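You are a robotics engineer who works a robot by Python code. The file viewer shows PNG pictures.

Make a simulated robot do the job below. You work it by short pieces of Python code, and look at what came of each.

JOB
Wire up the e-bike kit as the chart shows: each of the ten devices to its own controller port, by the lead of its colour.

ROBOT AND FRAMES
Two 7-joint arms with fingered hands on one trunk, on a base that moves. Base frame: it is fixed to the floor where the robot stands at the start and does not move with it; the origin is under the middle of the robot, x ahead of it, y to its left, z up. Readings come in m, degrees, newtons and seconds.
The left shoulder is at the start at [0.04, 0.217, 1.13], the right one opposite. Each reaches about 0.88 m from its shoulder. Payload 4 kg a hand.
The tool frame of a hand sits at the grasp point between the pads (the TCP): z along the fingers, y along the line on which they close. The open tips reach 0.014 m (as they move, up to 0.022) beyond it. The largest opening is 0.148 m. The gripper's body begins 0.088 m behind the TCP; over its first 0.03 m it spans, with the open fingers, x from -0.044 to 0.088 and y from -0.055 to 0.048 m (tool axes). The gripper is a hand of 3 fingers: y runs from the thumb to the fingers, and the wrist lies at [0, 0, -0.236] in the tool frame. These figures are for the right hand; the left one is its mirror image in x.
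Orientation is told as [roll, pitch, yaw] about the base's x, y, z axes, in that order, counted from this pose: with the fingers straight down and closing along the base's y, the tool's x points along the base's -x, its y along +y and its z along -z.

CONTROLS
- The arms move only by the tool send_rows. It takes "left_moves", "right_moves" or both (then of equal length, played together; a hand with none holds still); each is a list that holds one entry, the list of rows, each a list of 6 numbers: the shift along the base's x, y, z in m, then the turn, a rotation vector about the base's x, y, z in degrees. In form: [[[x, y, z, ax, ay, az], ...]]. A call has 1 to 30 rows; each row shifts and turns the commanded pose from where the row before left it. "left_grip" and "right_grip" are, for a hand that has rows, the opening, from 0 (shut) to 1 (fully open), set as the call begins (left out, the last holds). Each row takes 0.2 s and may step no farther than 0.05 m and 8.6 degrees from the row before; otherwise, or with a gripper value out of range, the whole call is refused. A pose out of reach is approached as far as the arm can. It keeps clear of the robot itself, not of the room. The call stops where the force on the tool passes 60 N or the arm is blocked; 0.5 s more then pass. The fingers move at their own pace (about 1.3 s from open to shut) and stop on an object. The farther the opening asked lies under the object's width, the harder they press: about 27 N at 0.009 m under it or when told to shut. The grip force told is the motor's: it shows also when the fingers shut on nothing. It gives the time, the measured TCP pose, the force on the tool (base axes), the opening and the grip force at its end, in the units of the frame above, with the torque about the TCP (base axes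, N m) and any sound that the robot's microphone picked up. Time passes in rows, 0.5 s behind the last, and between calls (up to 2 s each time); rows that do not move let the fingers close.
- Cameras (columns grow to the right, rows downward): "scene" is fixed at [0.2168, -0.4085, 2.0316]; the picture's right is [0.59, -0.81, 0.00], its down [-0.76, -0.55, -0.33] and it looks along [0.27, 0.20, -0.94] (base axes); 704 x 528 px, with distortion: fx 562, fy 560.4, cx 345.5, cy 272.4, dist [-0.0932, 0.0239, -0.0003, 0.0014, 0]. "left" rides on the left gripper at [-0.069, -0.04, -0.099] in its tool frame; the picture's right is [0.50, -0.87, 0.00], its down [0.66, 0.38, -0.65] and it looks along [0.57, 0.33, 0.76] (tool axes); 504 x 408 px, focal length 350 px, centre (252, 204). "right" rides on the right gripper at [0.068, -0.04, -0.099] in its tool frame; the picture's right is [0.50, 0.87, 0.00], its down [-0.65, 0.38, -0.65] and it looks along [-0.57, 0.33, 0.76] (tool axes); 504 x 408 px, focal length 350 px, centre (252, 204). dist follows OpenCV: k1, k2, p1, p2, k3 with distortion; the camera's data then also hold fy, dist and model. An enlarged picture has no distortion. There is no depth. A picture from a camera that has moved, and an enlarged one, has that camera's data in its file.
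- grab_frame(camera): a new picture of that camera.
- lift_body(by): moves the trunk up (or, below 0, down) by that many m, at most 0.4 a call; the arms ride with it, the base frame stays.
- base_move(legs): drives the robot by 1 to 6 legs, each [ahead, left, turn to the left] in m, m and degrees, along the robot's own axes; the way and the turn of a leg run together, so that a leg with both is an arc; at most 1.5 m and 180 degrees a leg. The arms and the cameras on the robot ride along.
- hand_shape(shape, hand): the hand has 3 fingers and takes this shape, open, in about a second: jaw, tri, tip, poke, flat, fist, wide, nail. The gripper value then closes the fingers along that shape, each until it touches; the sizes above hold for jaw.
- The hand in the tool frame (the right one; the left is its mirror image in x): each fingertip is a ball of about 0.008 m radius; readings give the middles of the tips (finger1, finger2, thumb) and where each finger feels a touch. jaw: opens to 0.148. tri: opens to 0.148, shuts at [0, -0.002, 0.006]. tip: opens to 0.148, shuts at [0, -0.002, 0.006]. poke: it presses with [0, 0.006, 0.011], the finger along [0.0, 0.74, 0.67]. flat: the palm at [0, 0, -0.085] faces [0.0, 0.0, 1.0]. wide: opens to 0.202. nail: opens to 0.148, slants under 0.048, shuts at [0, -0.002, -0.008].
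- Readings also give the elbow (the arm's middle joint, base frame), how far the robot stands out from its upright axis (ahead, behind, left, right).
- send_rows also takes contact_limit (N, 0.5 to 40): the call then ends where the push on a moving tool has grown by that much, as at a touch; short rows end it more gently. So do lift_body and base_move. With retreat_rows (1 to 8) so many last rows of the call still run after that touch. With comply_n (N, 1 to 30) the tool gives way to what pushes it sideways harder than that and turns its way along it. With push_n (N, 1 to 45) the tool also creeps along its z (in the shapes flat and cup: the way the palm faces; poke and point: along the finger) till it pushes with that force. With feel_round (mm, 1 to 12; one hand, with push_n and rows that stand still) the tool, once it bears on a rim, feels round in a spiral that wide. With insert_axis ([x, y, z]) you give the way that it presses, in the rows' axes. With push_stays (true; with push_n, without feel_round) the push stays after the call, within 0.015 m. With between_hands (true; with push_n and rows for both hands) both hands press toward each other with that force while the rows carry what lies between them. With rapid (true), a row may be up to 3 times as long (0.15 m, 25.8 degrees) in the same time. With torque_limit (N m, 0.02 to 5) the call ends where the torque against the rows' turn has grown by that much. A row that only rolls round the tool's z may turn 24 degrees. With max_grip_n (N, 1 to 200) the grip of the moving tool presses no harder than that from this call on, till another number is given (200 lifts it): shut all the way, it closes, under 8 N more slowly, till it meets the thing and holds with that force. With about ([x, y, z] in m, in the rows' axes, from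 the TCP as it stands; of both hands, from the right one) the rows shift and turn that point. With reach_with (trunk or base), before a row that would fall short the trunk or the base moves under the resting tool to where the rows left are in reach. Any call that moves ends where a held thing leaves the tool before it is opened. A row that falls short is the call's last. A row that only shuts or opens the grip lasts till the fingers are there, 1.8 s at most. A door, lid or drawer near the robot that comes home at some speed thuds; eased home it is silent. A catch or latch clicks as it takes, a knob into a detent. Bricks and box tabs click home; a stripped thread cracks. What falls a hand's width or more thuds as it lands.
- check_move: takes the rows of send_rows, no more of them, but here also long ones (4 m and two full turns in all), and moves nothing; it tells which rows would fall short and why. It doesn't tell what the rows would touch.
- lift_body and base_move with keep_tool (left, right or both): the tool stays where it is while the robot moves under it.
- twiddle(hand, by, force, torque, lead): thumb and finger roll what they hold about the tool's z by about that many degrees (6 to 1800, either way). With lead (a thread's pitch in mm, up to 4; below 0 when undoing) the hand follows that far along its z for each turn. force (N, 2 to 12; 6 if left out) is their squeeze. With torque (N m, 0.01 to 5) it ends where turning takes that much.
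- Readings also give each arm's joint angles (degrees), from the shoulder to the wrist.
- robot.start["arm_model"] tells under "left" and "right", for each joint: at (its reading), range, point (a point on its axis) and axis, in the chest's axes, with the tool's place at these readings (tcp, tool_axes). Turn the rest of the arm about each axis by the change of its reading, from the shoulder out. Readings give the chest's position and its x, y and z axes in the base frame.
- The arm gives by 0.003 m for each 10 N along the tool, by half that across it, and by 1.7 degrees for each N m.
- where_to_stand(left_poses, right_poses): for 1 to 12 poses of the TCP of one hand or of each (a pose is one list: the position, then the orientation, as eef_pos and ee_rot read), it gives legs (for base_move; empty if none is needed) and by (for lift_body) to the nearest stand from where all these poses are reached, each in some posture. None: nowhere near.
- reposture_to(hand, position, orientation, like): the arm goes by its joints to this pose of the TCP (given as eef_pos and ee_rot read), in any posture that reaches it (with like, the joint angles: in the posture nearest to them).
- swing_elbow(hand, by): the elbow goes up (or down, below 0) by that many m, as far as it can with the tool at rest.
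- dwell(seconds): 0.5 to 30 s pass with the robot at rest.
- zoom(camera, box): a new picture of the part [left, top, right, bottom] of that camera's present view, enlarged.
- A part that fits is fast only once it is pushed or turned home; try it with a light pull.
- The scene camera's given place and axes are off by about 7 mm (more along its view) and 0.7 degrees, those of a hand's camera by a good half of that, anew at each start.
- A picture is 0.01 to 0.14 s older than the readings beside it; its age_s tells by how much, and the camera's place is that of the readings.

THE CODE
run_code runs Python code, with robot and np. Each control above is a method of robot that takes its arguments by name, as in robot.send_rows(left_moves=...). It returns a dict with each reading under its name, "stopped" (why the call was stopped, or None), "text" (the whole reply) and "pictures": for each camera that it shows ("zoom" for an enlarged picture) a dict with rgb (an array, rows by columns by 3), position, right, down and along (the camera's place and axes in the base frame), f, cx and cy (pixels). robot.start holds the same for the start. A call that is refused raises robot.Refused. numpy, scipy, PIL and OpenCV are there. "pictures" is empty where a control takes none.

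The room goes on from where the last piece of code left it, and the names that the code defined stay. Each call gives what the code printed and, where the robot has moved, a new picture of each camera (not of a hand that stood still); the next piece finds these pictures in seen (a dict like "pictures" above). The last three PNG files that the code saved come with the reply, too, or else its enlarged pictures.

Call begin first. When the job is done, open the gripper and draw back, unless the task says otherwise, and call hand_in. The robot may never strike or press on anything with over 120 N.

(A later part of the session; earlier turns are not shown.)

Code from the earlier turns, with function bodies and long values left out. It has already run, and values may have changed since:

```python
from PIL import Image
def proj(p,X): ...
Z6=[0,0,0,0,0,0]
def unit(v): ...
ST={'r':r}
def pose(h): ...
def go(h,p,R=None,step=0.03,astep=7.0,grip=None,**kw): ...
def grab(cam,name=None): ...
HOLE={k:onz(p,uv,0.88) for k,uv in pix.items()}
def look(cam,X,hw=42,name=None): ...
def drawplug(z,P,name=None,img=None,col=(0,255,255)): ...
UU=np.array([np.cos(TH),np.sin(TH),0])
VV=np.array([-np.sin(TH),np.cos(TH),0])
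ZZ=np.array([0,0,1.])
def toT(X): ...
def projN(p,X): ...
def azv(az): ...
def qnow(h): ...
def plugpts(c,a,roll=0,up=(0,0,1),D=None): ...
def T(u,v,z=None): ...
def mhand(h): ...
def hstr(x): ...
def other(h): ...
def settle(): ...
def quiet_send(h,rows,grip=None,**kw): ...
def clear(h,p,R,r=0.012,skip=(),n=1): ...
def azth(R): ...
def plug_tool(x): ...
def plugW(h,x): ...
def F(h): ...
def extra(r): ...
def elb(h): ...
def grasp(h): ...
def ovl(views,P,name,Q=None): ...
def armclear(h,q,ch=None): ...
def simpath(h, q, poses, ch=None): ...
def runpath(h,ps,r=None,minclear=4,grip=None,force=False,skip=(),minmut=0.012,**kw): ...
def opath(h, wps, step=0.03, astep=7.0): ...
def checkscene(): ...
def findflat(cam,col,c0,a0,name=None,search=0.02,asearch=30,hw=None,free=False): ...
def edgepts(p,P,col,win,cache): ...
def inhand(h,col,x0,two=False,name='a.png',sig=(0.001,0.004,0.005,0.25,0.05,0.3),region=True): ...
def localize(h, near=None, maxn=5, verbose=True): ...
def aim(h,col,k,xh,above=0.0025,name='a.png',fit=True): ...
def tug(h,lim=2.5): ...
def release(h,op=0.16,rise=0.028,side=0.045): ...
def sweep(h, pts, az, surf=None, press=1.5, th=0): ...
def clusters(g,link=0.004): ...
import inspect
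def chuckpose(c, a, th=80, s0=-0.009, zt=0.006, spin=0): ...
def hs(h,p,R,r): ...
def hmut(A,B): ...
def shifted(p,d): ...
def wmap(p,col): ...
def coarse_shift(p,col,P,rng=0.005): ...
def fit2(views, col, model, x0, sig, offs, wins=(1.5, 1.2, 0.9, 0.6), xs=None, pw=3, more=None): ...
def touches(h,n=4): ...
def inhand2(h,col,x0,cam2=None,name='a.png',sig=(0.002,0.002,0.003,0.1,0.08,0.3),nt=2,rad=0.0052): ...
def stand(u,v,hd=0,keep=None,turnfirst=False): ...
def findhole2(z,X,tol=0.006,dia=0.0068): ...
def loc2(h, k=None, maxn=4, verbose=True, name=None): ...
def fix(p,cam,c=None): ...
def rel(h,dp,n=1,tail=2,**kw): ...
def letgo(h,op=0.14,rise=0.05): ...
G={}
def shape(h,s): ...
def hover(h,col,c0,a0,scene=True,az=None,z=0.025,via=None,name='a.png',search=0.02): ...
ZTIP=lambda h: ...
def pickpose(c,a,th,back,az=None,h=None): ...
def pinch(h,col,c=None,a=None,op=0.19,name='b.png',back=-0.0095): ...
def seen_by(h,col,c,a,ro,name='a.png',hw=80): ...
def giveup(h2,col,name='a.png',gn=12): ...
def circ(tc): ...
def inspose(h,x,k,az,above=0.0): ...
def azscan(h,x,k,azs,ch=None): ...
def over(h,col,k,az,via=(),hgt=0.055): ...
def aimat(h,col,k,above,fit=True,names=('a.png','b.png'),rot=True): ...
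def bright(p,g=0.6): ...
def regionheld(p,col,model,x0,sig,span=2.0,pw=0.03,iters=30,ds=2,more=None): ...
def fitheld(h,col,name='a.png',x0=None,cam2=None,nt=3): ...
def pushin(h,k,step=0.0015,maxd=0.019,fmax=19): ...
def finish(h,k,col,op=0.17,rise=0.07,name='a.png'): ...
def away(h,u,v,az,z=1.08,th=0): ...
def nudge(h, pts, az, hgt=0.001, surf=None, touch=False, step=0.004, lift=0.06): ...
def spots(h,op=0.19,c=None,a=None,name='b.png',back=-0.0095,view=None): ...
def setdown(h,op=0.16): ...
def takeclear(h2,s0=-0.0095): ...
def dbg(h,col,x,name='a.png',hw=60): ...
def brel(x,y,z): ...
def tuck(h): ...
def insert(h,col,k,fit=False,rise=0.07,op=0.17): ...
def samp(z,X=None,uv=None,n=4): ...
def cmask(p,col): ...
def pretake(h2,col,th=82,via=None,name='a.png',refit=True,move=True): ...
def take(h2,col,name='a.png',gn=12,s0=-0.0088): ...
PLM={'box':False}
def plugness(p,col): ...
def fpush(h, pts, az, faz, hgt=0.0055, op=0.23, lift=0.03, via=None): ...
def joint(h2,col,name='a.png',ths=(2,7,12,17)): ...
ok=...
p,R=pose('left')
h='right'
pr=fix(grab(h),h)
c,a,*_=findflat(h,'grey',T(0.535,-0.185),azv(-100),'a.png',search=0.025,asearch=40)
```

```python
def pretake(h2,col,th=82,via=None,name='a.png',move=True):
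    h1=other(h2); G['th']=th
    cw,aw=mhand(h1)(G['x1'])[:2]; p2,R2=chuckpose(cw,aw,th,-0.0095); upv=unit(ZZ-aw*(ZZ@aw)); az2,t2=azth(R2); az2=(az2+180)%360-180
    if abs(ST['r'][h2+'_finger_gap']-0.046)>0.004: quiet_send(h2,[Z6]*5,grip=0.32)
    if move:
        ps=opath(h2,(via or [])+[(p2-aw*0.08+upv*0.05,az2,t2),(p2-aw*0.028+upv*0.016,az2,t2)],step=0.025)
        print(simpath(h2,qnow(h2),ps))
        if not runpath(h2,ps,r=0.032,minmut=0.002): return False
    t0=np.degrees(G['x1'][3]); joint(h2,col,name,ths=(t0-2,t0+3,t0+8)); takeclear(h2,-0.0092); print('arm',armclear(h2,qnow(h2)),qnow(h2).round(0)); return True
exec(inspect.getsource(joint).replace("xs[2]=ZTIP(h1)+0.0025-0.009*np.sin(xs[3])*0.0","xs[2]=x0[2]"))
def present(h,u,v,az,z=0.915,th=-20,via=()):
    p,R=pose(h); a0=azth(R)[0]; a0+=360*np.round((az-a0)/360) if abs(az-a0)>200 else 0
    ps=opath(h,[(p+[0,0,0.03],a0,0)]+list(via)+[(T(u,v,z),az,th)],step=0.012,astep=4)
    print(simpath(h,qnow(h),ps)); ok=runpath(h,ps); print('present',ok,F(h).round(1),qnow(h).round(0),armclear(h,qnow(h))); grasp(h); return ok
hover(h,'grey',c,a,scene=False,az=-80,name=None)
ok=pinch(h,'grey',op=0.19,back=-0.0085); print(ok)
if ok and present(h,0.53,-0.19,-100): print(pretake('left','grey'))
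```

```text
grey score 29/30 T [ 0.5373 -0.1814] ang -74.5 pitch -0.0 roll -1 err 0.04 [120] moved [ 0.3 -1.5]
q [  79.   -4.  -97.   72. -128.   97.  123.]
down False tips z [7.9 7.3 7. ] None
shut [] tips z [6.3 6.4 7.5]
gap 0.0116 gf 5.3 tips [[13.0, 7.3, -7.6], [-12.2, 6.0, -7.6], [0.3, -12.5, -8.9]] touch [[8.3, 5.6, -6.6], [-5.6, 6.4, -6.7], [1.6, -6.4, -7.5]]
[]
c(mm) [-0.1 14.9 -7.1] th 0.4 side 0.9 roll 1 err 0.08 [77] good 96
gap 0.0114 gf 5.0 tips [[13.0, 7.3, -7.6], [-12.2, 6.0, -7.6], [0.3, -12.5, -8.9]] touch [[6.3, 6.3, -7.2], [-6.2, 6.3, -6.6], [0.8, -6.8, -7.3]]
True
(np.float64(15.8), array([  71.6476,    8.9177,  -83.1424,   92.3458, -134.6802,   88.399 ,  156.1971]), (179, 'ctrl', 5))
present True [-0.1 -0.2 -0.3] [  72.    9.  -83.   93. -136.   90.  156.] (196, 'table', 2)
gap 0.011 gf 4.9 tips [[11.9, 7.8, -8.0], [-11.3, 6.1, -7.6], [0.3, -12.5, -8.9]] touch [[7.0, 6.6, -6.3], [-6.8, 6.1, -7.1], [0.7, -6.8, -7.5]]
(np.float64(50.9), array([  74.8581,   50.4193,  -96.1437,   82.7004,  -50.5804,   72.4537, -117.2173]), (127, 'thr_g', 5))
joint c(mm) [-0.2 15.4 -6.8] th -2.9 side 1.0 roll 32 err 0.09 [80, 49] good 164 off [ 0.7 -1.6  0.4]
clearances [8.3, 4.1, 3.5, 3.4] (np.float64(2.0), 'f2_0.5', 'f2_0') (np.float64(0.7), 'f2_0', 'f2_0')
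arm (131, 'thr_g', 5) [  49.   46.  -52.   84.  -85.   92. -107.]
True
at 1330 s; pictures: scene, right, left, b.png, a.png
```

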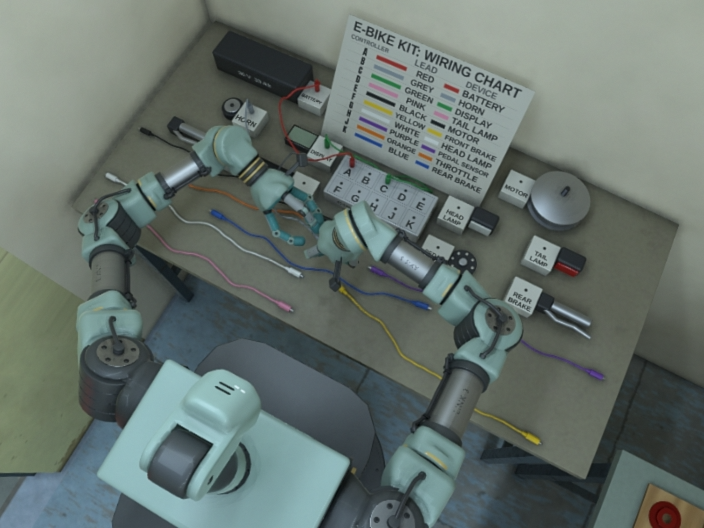

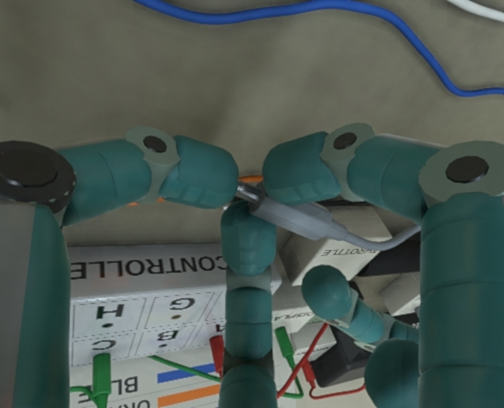

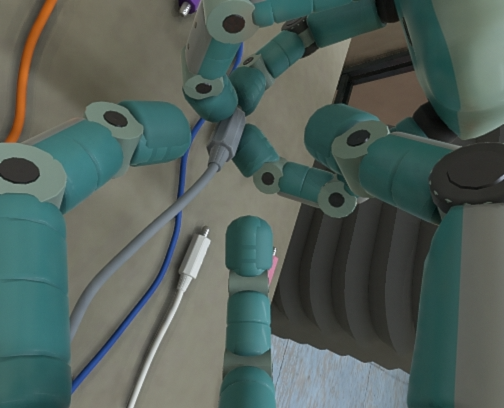

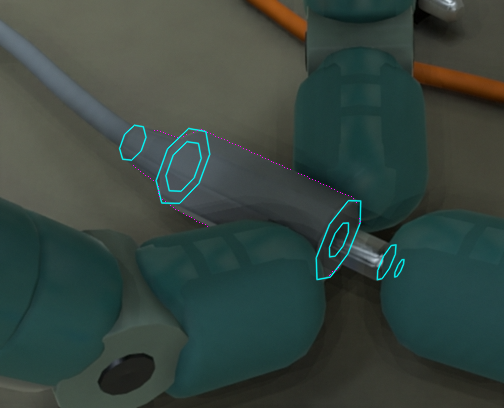

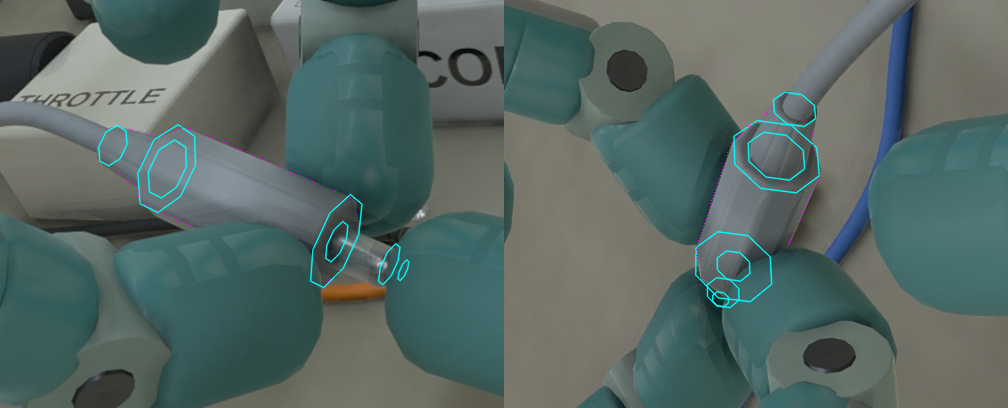

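```python
ok=take('left','grey',name=None,s0=-0.0095); print(ok)
if ok:
    h='left'
    ps=opath(h,[(T(0.54,-0.14,0.99),-105,40),(T(0.60,-0.12,1.09),-105,5)],step=0.02,astep=5)
    ok=runpath('right',opath('right',[(T(0.50,-0.40,1.06),-90,-10)])); tuck('right')
    print(simpath(h,qnow(h),ps)); ok=runpath(h,ps); print(ok,qnow(h).round(0)); grasp(h)
    stand(0.085,-0.26,-42,keep='left')
    azscan(h,G['xh'],'B',(-120,-60))
```

```text
gap 0.0079 gf 5.2 tips [[-8.8, 5.7, 5.0], [12.6, 7.9, 5.6], [0.3, -10.9, 6.5]] touch [[-2.8, 2.3, 5.9], [8.3, 3.5, 6.3], [0.6, -5.8, 7.6]]
[ 0.8  0.1 -0.8] [-0.2 -0.   0.9]
gap 0.0073 gf 12.3 tips [[-7.9, 5.8, 5.6], [10.7, 10.3, 5.9], [-0.1, -9.0, 4.6]] touch [[-3.0, 5.3, 5.0], [7.6, 5.7, 6.5], [0.7, -4.1, 6.1]]
c(mm) [ 2.9  1.5 16. ] th 81.7 side -0.2 roll 7 tip [ 2.8 -1.9 39.3] err 0.13 [25] good 45 off2 [] grip at -10.3
True
tuck True [ 0.3252 -0.7926  1.3319] (391, 'table', 0)
(np.float64(31.6), array([ 109.756 ,   33.0494, -106.8507,   85.7533,  -99.6862,   99.7717,  -86.9072]), (112, 'thr_g', 5))
True [  96.   35.  -83.   87. -122.  120.  -93.]
gap 0.007 gf 11.5 tips [[-7.9, 5.8, 5.6], [11.1, 8.6, 5.6], [0.4, -9.9, 5.1]] touch [[-3.0, 4.0, 5.1], [8.3, 5.6, 6.6], [0.5, -5.0, 5.8]]
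base [  0.087  -0.255 -41.1  ]
-120 [(2.5, 'plug_C', 'th_1')] [(np.float64(0.4), [100.0, 67.0, -119.0, 95.0, -121.0, 89.0, -77.0], (150, 'chart'))]
-60 [(8.5, 'plug_C', 'th_1')] [(np.float64(0.4), [101.0, 64.0, -123.0, 85.0, -109.0, 91.0, -27.0], (117, 'chart'))]
at 1364 s; pictures: scene, right, left, 2195_zoom.png
```

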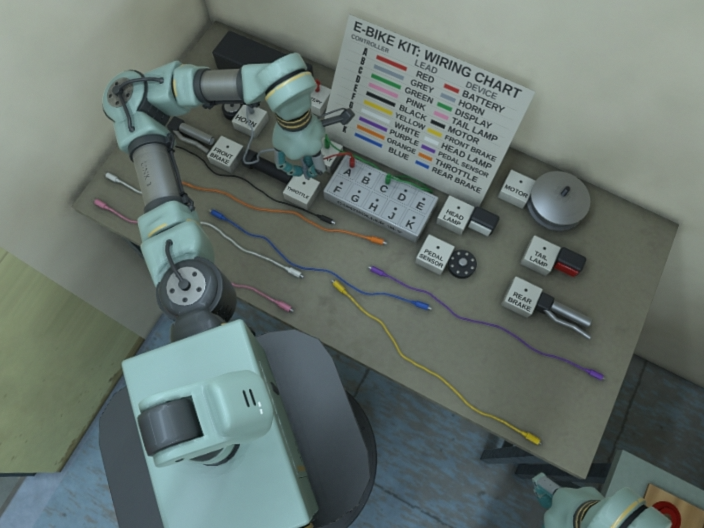

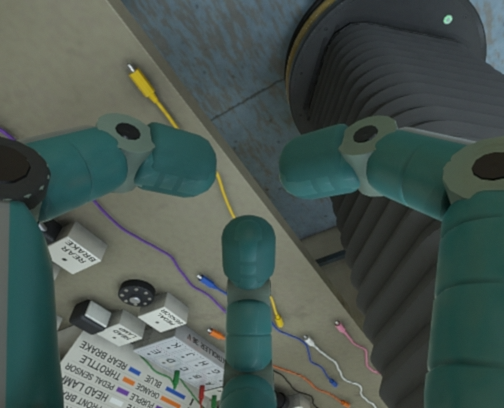

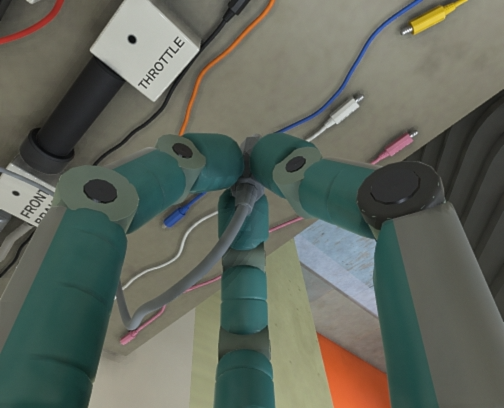

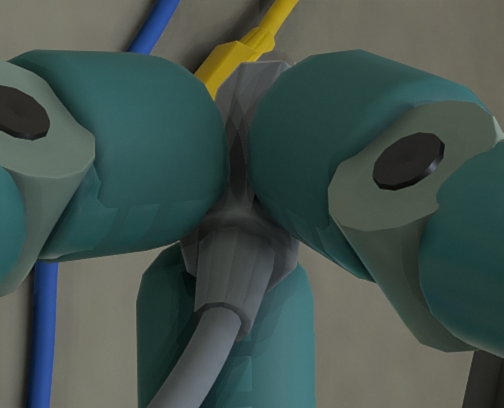

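```python
ps=opath(h,[(T(0.68,-0.15,1.20),-105,0),(T(0.80,-0.19,1.20),-115,0),(T(0.825,-0.245,1.08),-120,0),(T(0.81,-0.26,1.005),-120,0),(T(0.79,-0.20,1.0),-120,0)],step=0.015,astep=5)
print(simpath(h,qnow(h),ps),min(clear(h,p,R,0.013)[0] for p,R in ps)); ok=runpath(h,ps,r=0.013,contact_limit=1.5); print(ok,F(h).round(1)); grasp(h)
look('scene',T(0.77,-0.05,0.9),110,'a.png');
```

```text
(np.float64(12.6), array([ 109.2084,   64.424 , -119.7568,   80.0548, -108.4769,   95.2299,  -95.0333]), (110, 'bwall', 5)) (38.1, 'chart', 'f2_1')
True [-0.1 -0.2 -0.1]
gap 0.0072 gf 12.5 tips [[-8.4, 4.4, 5.4], [12.4, 9.0, 5.6], [0.0, -10.1, 5.9]] touch [[-2.4, 3.0, 5.5], [7.6, 4.5, 5.9], [0.8, -5.3, 6.0]]
at 1388 s; pictures: scene, left, a.png
```

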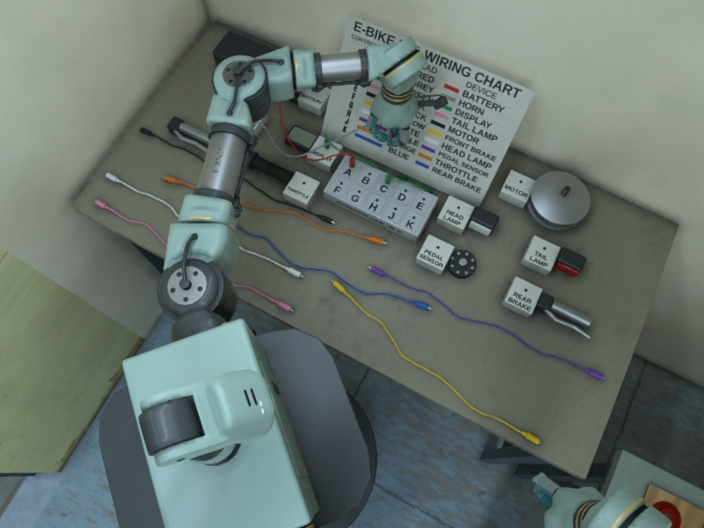

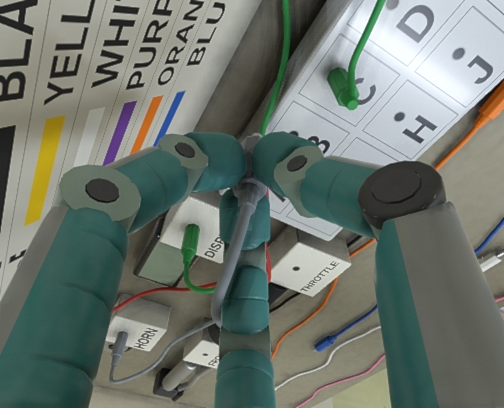

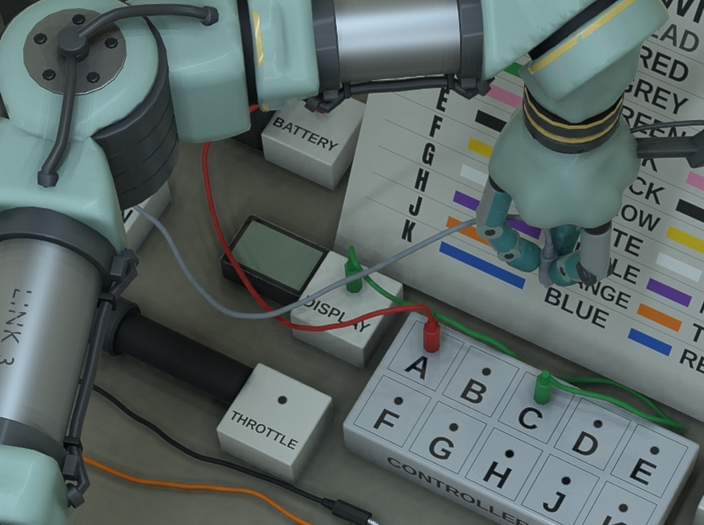

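```python
k='B'
sc=[(min(clear(h,*inspose(h,G['xh'],k,az_,-0.0099),0.019,skip=('ctrl',))[0][0],99),az_) for az_ in range(-135,-108,3)]; print(sc); az_=max(sc)[1]
if over(h,'grey',k,az_,hgt=0.05):
    print(aimat(h,'grey',k,0.02,fit=False)); PLM['box']=True; G['xh']=fitheld(h,'grey',None,x0=G['xh']); z=dbg(h,'grey',G['xh'],'b.png'); PLM['box']=False
    look('scene',HOLE[k],58,'c.png')
```

```text
[(3.1, -135), (4.4, -132), (5.9, -129), (6.9, -126), (4.7, -123), (2.6, -120), (0.4, -117), (-1.7, -114), (-3.8, -111)]
(np.float64(25.5), array([ 110.0304,   68.9089, -121.4051,   98.4294, -121.4439,   97.5286,  -86.2732]), (159, 'chart', 5))
arm (183, 'chart', 5) [  93.   72.  -98.   99. -131.  108.  -92.]
loc [-1.7  0.1  0.7] [('B', [-1.7, 0.4], 6.6, 60), ('H', [-2.3, 0.2], 6.6, 60), ('G', [-2.2, 0.6], 6.6, 60), ('throttle', [-2.2, 1.6], 6.8, 60)]
tip-hole [-0.9  1.1 50.8] lean [-0.1 -0.2]
True
c(mm) [ 2.7  0.3 15.5] th 83.8 side -1.5 roll 2 tip [ 2.  -2.3 38.8] err 0.13 [12] good 33 off2 [] grip at -9.9
at 1395 s; pictures: scene, left, a.png, b.png, c.png
```

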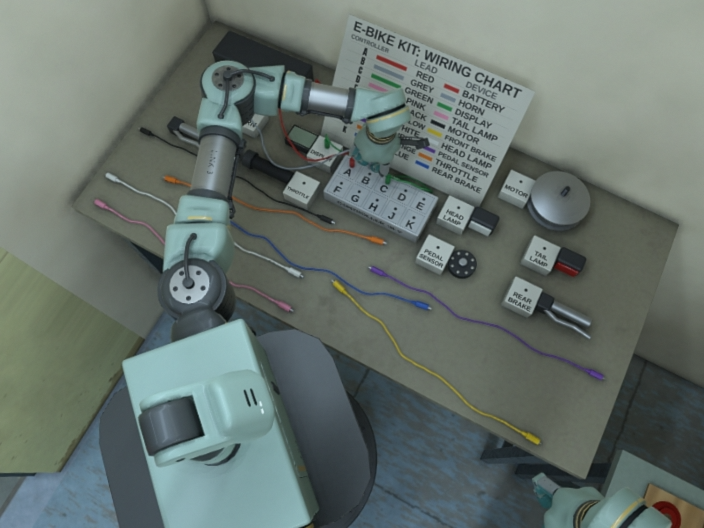

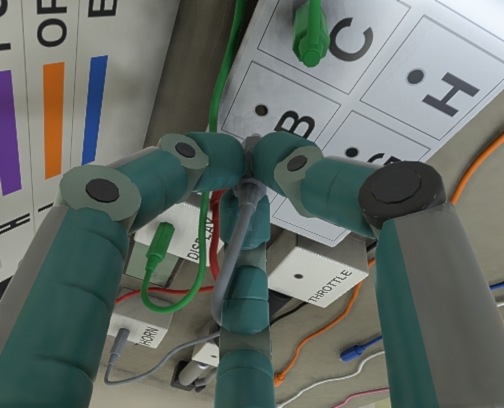

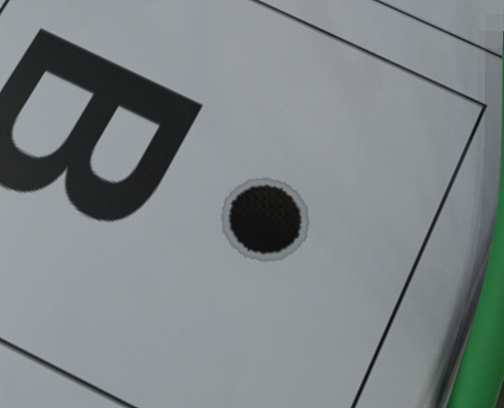

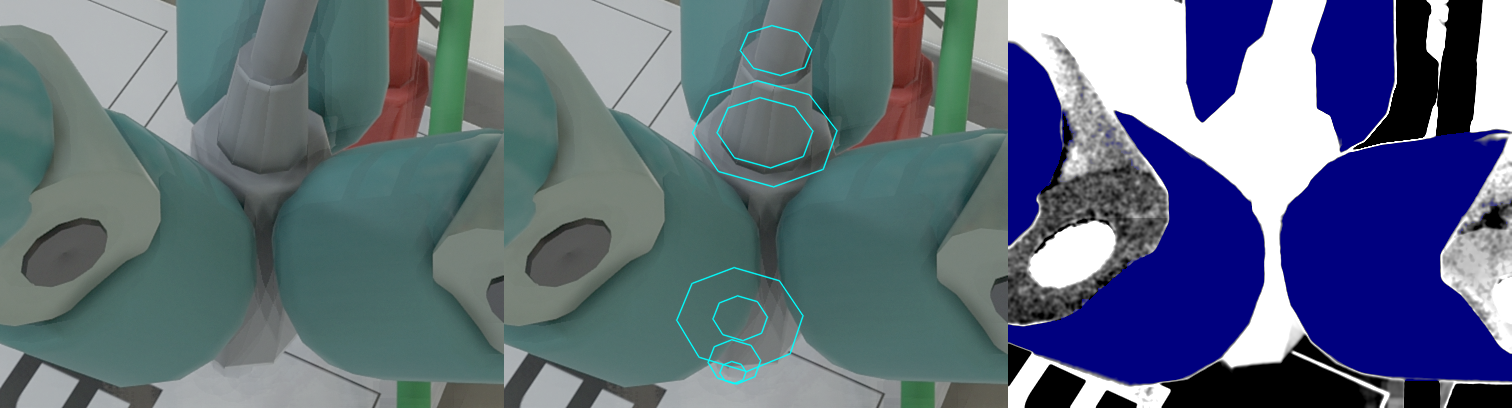

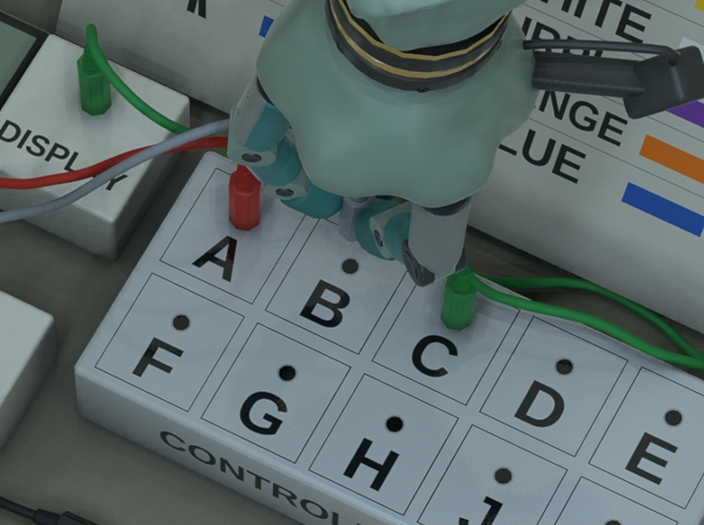

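```python
_edgepts0=edgepts
def edgepts(p,P,col,win,cache):
    q=_edgepts0(p,P,col,win,cache)
    if p.get('held') and len(q):
        y=projN(p,P['back'].mean(0))[0][1]; q[q[:,1]>y-8,2]=0
    return q
def fitheld(h,col,name='a.png',x0=None,cam2=None,nt=3):
    tc=touches(h,nt); m=mhand(h); cc=np.r_[circ(tc),tc[:,2].mean()] if tc is not None else np.array([0,-0.001,0.006])
    th,sd=(np.radians(G['th']+3),0) if x0 is None else x0[3:5]; a_=plug_tool([0,0,0,th,sd])[1]
    x0=np.r_[cc+0.0102*a_,th,sd,0]; v=look(h,m(x0)[0]-m(x0)[1]*0.004,72); v['held']=True; views=[v]; offs=[None]
    def more(x):
        if tc is None: return []
        c_,a_=plug_tool(x); d=tc-c_; r_=np.linalg.norm(d-np.outer(d@a_,a_),axis=1); return (r_-r_.mean())/0.0005*2
    xs=regionheld(v,col,m,x0,(0.0012,0.0012,0.002,0.07,0.06,0.25),more=more)
    if cam2:
        c=m(xs)[0]; po=fix(grab(cam2),cam2); d=(c-po['position'])@po['along']
        views.append(look(cam2,c,max(42,min(90,0.04*350/d)))); offs.append(coarse_shift(views[1],col,plugpts(*m(xs))))
    best=None
    for dro in (0,15,30):
        for dz in (0,0.0013):
            x1=xs.copy(); x1[5]+=np.radians(dro); x1[2]+=dz; x1[3]+=dz*25; x0[5]=x1[5]
            o=fit2(views,col,m,x0,(0.002,0.002,0.003,0.12,0.1,0.4),offs,wins=(1.2,0.8,0.6),xs=x1,more=more); sc=ST['good']
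            if best is None or sc>best[0]: best=(sc,o)
    x,e,n,Q,vv,off=best[1]; c_,a_=plug_tool(x); ST['good']=best[0]
    print(hstr(x),'tip',np.round((c_+a_*0.0235)*1000,1),'err',round(e,2),n,'good',best[0],'grip at %.1f'%(((tc-c_)@a_).mean()*1000) if tc is not None else 'no 3 touches')
    if name: ovl([bright(v_,0.7) for v_ in vv],plugpts(*m(x)),name,Q)
    return x
PLM['box']=True; G['xh']=fitheld(h,'grey','a.png',x0=G['xh']); PLM['box']=False
```

```text
c(mm) [ 2.9  0.7 16.6] th 85.4 side 0.4 roll 20 tip [ 3.1 -1.2 40. ] err 0.05 [48] good 51 grip at -11.2
at 1396 s; pictures: scene, a.png
```

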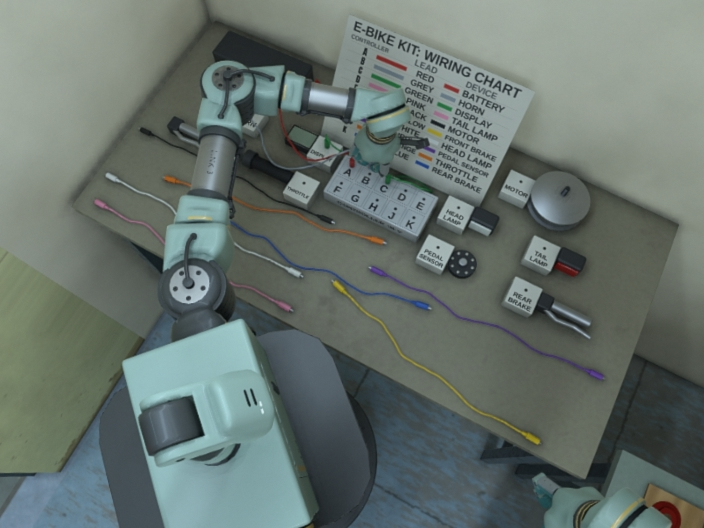

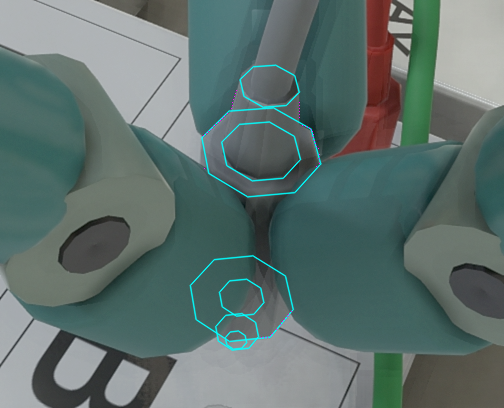

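```python
print(insert(h,'grey',k,op=0.16))
```

```text
loc [-2.7  1.6  1.6] [('B', [-2.9, 2.5], 6.5, 60), ('H', [-4.1, 1.9], 6.6, 60), ('G', [-3.9, 2.8], 6.5, 60), ('throttle', [-4.0, 5.0], 6.7, 60)]
tip-hole [-0.7  1.1 20. ] lean [1.9 3.4]
1.5:-0.2(0.3,-0.3) 0.1:0.2(-0.0,0.2) -1.5:-0.3(0.1,-0.2) -2.9:0.5(-0.2,0.2) -3.8:2.5(-0.3,0.5) -5.1:3.1(-0.7,0.1) -6.2:4.3(-1.0,0.3) -7.2:6.1(-0.8,0.5) -8.1:8.1(0.3,0.8) -8.9:10.4(-0.6,0.2) -10.1:11.4(-0.5,1.3) -11.0:13.3(0.1,1.3) -11.9:15.3(0.2,1.6) -12.8:17.5(-0.3,3.3) -13.3:20.6(-0.4,2.5)
gap 0.0085 gf 12.0 tips [[-8.4, 4.4, 5.4], [10.9, 8.8, 5.0], [-0.1, -9.9, 5.4]] touch [[-3.7, 1.8, 5.5], [6.9, 5.6, 5.0], [1.1, -4.9, 5.4]]
False
at 1410 s; pictures: scene, left, a.png, b.png
```

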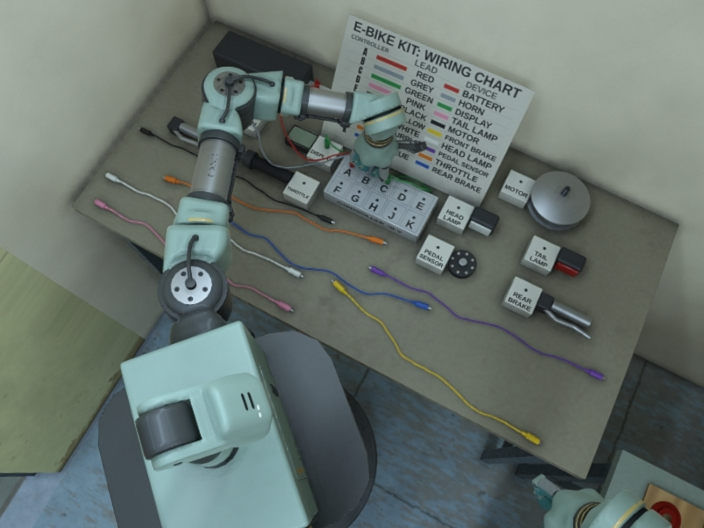

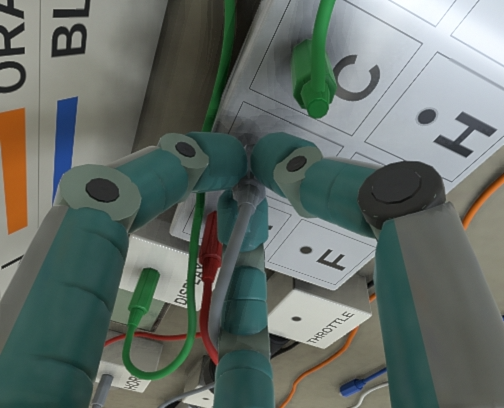

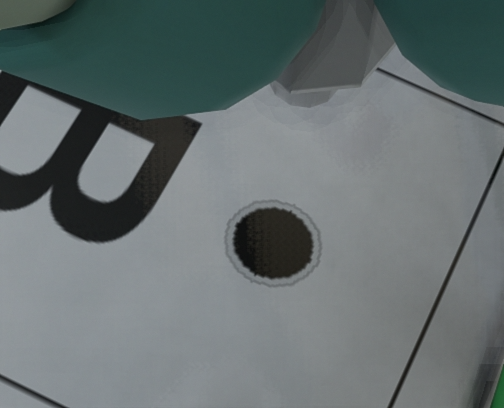

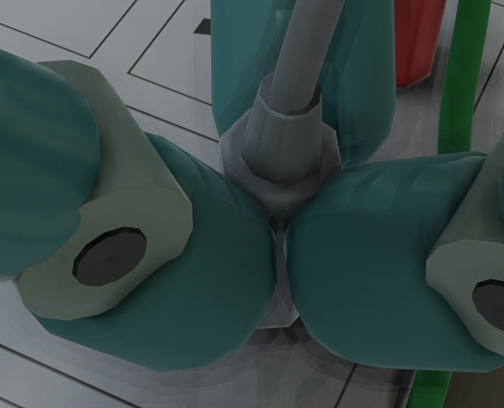

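```python
print(ST['r']['text'][-900:])
r=rel(h,[0,0,0.004],2); print(F(h).round(1),extra(r))
settle(); dl,us=loc2(h,None)
PLM['box']=True; x_=fitheld(h,'grey','b.png',x0=G['xh']); PLM['box']=False
t,aw=plugW(h,x_); print('tip',np.round(toT(t+dl-HOLE[k])*1000,1),np.degrees(toT(aw)[:2]).round(1))
look('scene',HOLE[k],58,'a.png');
```

```text
.0049, 0.0054]]
left_joint angles: [83.5, 71.1, -96.6, 94.6, -126.5, 95.1, -88.6]
left_elbow: [0.5843, 0.1179, 1.2185]
right_eef_pos: [0.3374, -0.707, 1.1287]
right_ee_rot: [0.6, -0.3, 37.1]
right_force: [0.7, 0.0, -0.6]
right_mean force: [-0.07, -0.39, 0.06]
right_torque: [0.0, -0.02, 0.03]
right_finger_gap: 0.0244
right_gripper_force: 0.0
right_shape: nail
right_fingertips: [[0.0169, 0.0103, -0.0079], [-0.0183, 0.0091, -0.0083], [-0.0007, -0.0208, -0.0084]]
right_joint angles: [114.6, 53.2, -98.9, 112.1, -110.7, 116.1, 39.6]
right_elbow: [0.0753, -0.7997, 1.3328]
left joints allow a turn about the tool's z of: [90.0, -270.0]
trunk travel left (down, up): [-0.406, 0.099]
robot x, y, heading: [0.1219, -0.2399, -33.1]
stands out: [0.544, 0.276, 0.616, 0.563]
chest position: [0.1248, -0.2463, 1.2373]
chest axes: [[0.8374, -0.5466, -0.0016], [0.5466, 0.8374, 0.0011], [0.0007, -0.0018, 1.0]]
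[ 0.5  0.8 13.2] []
loc [-2.5 -0.2  1.1] [('H', [-3.3, -0.1], 6.6, 60), ('F', [-3.2, 1.2], 6.6, 60), ('throttle', [-3.6, 2.3], 6.8, 60)]
c(mm) [ 3.   0.8 15.3] th 85.5 side 0.7 roll 21 tip [ 3.2 -1.  38.7] err 0.04 [34] good 38 grip at -10.2
tip [ 0.1 -1.6 -7.9] [0.  0.5]
at 1412 s; pictures: scene, b.png, a.png
```

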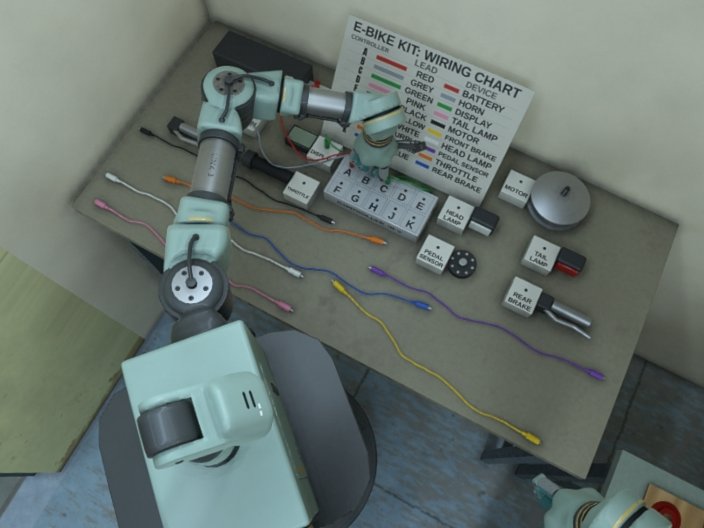

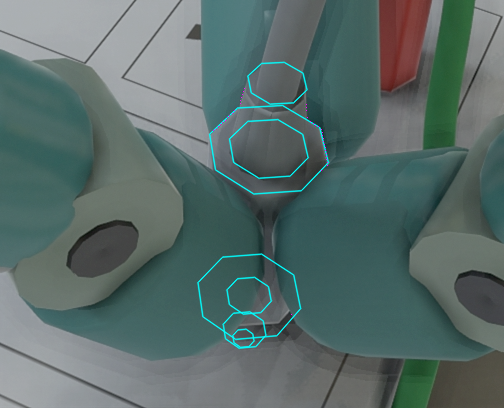

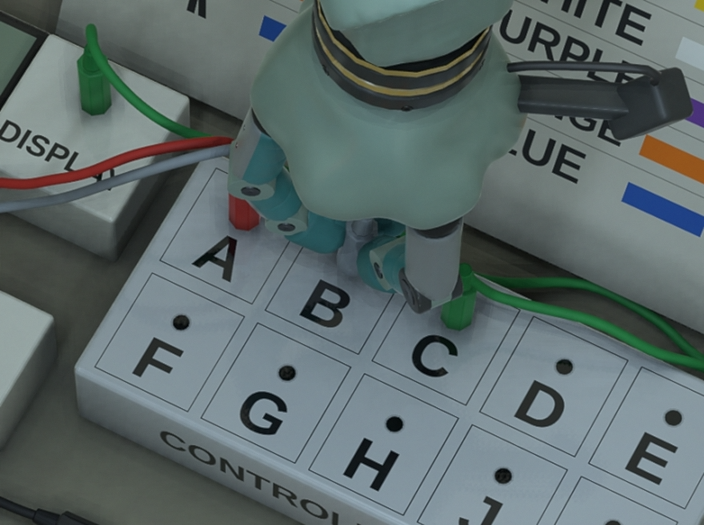

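```python
r=rel(h,[0,0,0.004],2); print(F(h).round(1))
r=rel(h,VV*0.0035,3); print(F(h).round(1),extra(r)); settle()
z=look('scene',HOLE[k]+[0,0,0.015],58); im=drawplug(z,plugpts(HOLE[k]+ZZ*0.0158,-ZZ,0,up=UU)); uv=proj(z,HOLE[k]).astype(int)
Image.fromarray(np.hstack([bright(z,0.7)['rgb'][uv[1]-120:uv[1]+60,uv[0]-120:uv[0]+140],im[uv[1]-120:uv[1]+60,uv[0]-120:uv[0]+140]])).resize((1300,450),Image.BICUBIC).save('a.png')
z=dbg(h,'grey',x_,'b.png')
```

```text
[1.1 0.3 5.5]
[ 0.5 -2.1  5.2] []
at 1415 s; pictures: scene, left, a.png, b.png
```

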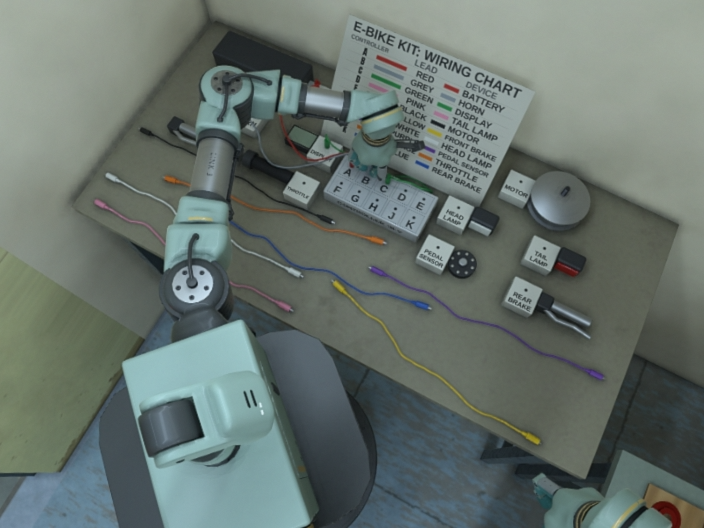

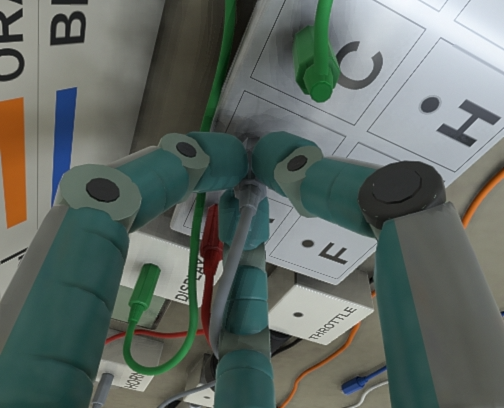

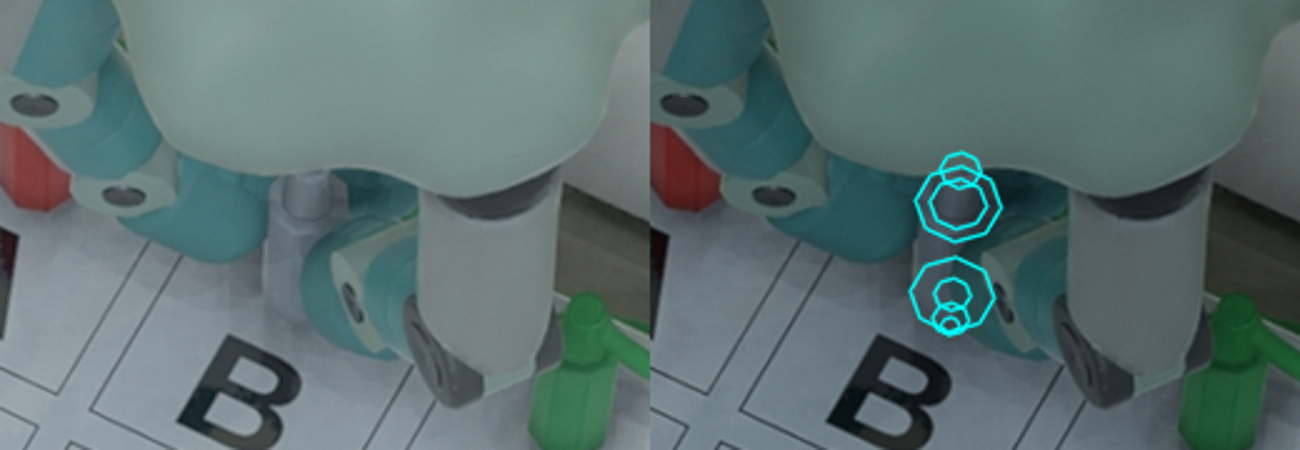

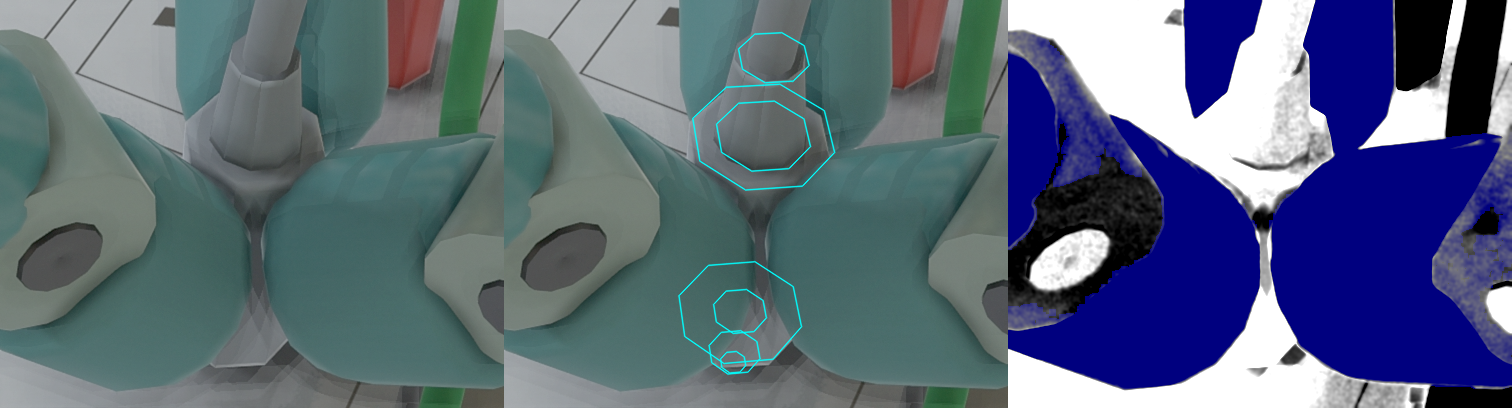

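```python
def pushin(h,k,step=0.0015,maxd=0.019,fmax=19):
    log=[]; snapd=False; d0=G['above']; lat=np.zeros(2)
    for i in range(30):
        r=quiet_send(h,[[float(lat[0]),float(lat[1]),-step,0,0,0],Z6,Z6]); f=F(h); d=d0-(i+1)*step+max(0,f[2])*0.0003
        n=np.linalg.norm(f[:2]); lat=f[:2]/n*min(0.0008,0.0004*(n-0.5)) if n>0.9 else np.zeros(2)
        log.append('%.1f:%.1f(%.1f,%.1f)'%(d*1000,f[2],f[0],f[1])); ex=extra(r)
        if any('snap' in l or 'click' in l for l in ex): snapd=True; log.append('SNAP'); break
        if ex: log.append(str(ex))
        if r['stopped'] or f[2]>fmax or d<-maxd or (f[2]>3.5 and d>-0.0015): break
    print(' '.join(log)); G['f']=f[2]; return snapd
rel(h,-VV*0.0007,1); G['above']=-0.008
sn=pushin(h,k,fmax=20)
if sn: print(finish(h,k,'grey',op=0.16))
else: z=dbg(h,'grey',x_,'b.png')
```

```text
-7.7:6.0(0.5,-0.6) -8.3:8.9(-0.5,-1.3) -9.8:9.0(-0.2,-0.6) -11.2:9.3(0.2,-0.2) SNAP
pull -3.0 N after 5 mm []
let go None [] [-0.4  0.5  0. ]
True
at 1428 s; pictures: scene, left, a.png
```

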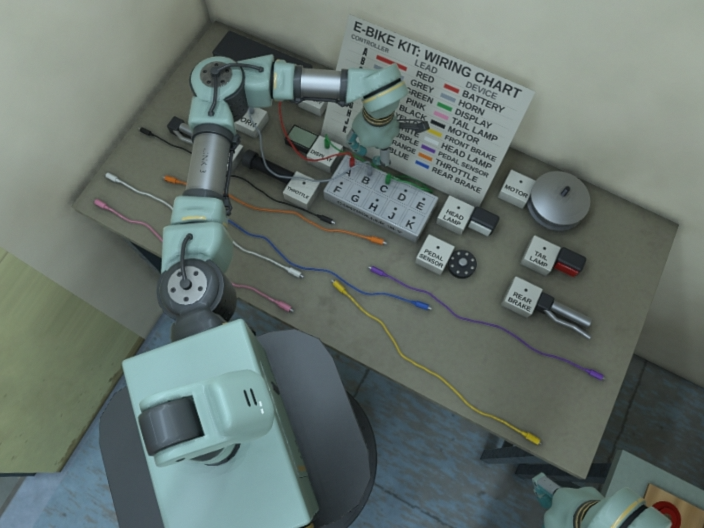

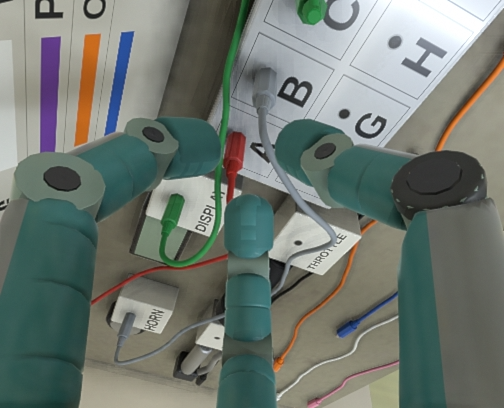

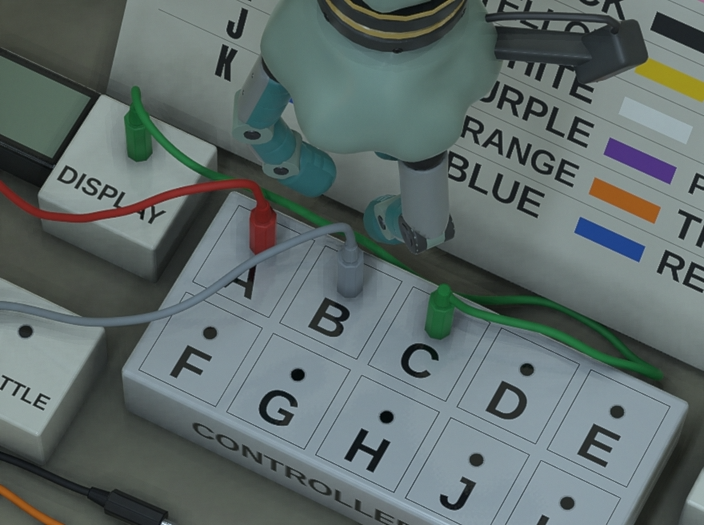

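```python
def ready(u=0.055,v=-0.32,lu=0.54,lv=0.0,laz=-90):
    ok=away('left',lu,lv,laz,z=1.10)
    if ok: stand(u,v,0,keep='left'); print('elbow',elb('left'))
    return ok
ready()
h='right'; res_=hover(h,'pink',T(0.385,-0.155),azv(-90),az=-90,via=[(T(0.45,-0.40,1.05),-70,0)],name=None); spots(h,back=-0.0085,name='a.png')
if res_ and G['q'][0]>22:
    ok=pinch(h,'pink',back=-0.0085,name=None); print(ok)
    if ok and present(h,0.43,-0.19,-85): print(pretake('left','pink',name='b.png'))
```

```text
base [ 0.057 -0.324  0.   ]
elbow [0.3308 0.1746 1.2579]
pink score 30/30 T [ 0.3833 -0.1571] ang -91.3 pitch -0.0 roll -3 err 0.03 [58] moved [-1.4 -2.3]
pink score 29/30 T [ 0.3843 -0.1588] ang -91.1 pitch -0.0 roll 6 err 0.05 [117] moved [ 1.2 -1.6]
q [  71.  -10.  -96.   96. -144.  109.  163.]
down False tips z [8.4 7.3 7.4] None
shut [] tips z [6.4 7.1 7.4]
gap 0.0127 gf 5.2 tips [[11.9, 6.5, -7.8], [-11.9, 6.2, -8.7], [-0.6, -13.8, -8.9]] touch [[7.7, 5.5, -5.4], [-6.9, 6.6, -7.1], [0.0, -8.4, -8.0]]
[]
c(mm) [-0.3 14.7 -6.6] th 0.8 side 0.2 roll 4 err 0.03 [71] good 106
gap 0.0121 gf 4.7 tips [[11.7, 6.8, -7.7], [-12.4, 7.6, -8.0], [0.0, -13.4, -8.9]] touch [[7.7, 5.7, -7.6], [-5.9, 7.0, -7.7], [-0.4, -8.4, -6.8]]
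True
(np.float64(13.5), array([  66.9031,    6.3351,  -83.6143,  104.5219, -139.8582,   94.1967,  151.7383]), (176, 'table', 2))
present True [ 0.3 -0.  -0.1] [  67.    6.  -84.  106. -141.   95.  153.] (176, 'table', 2)
gap 0.0121 gf 5.4 tips [[11.7, 6.8, -7.7], [-12.4, 7.6, -8.0], [0.0, -13.4, -8.9]] touch [[7.1, 6.3, -7.0], [-5.5, 7.7, -7.4], [-0.3, -7.3, -7.0]]
(np.float64(25.2), array([  80.8391,   71.7551, -114.3179,  117.8477,  -39.9863,   33.9962, -103.1508]), (105, 'lwall', 2))
joint c(mm) [-1.  15.1 -6. ] th -0.4 side 0.8 roll 3 err 0.03 [85, 51] good 209 off [-0.1 -0.1 -0.7]
clearances [7.6, 3.8, 3.9, 4.0] (np.float64(1.9), 'f2_0.5', 'f2_0') (np.float64(0.6), 'f2_0', 'f2_0')
arm (138, 'lwall', 2) [ 16.  64. -29. 119. -84.  64. -80.]
True
at 1468 s; pictures: scene, right, left, a.png, b.png
```

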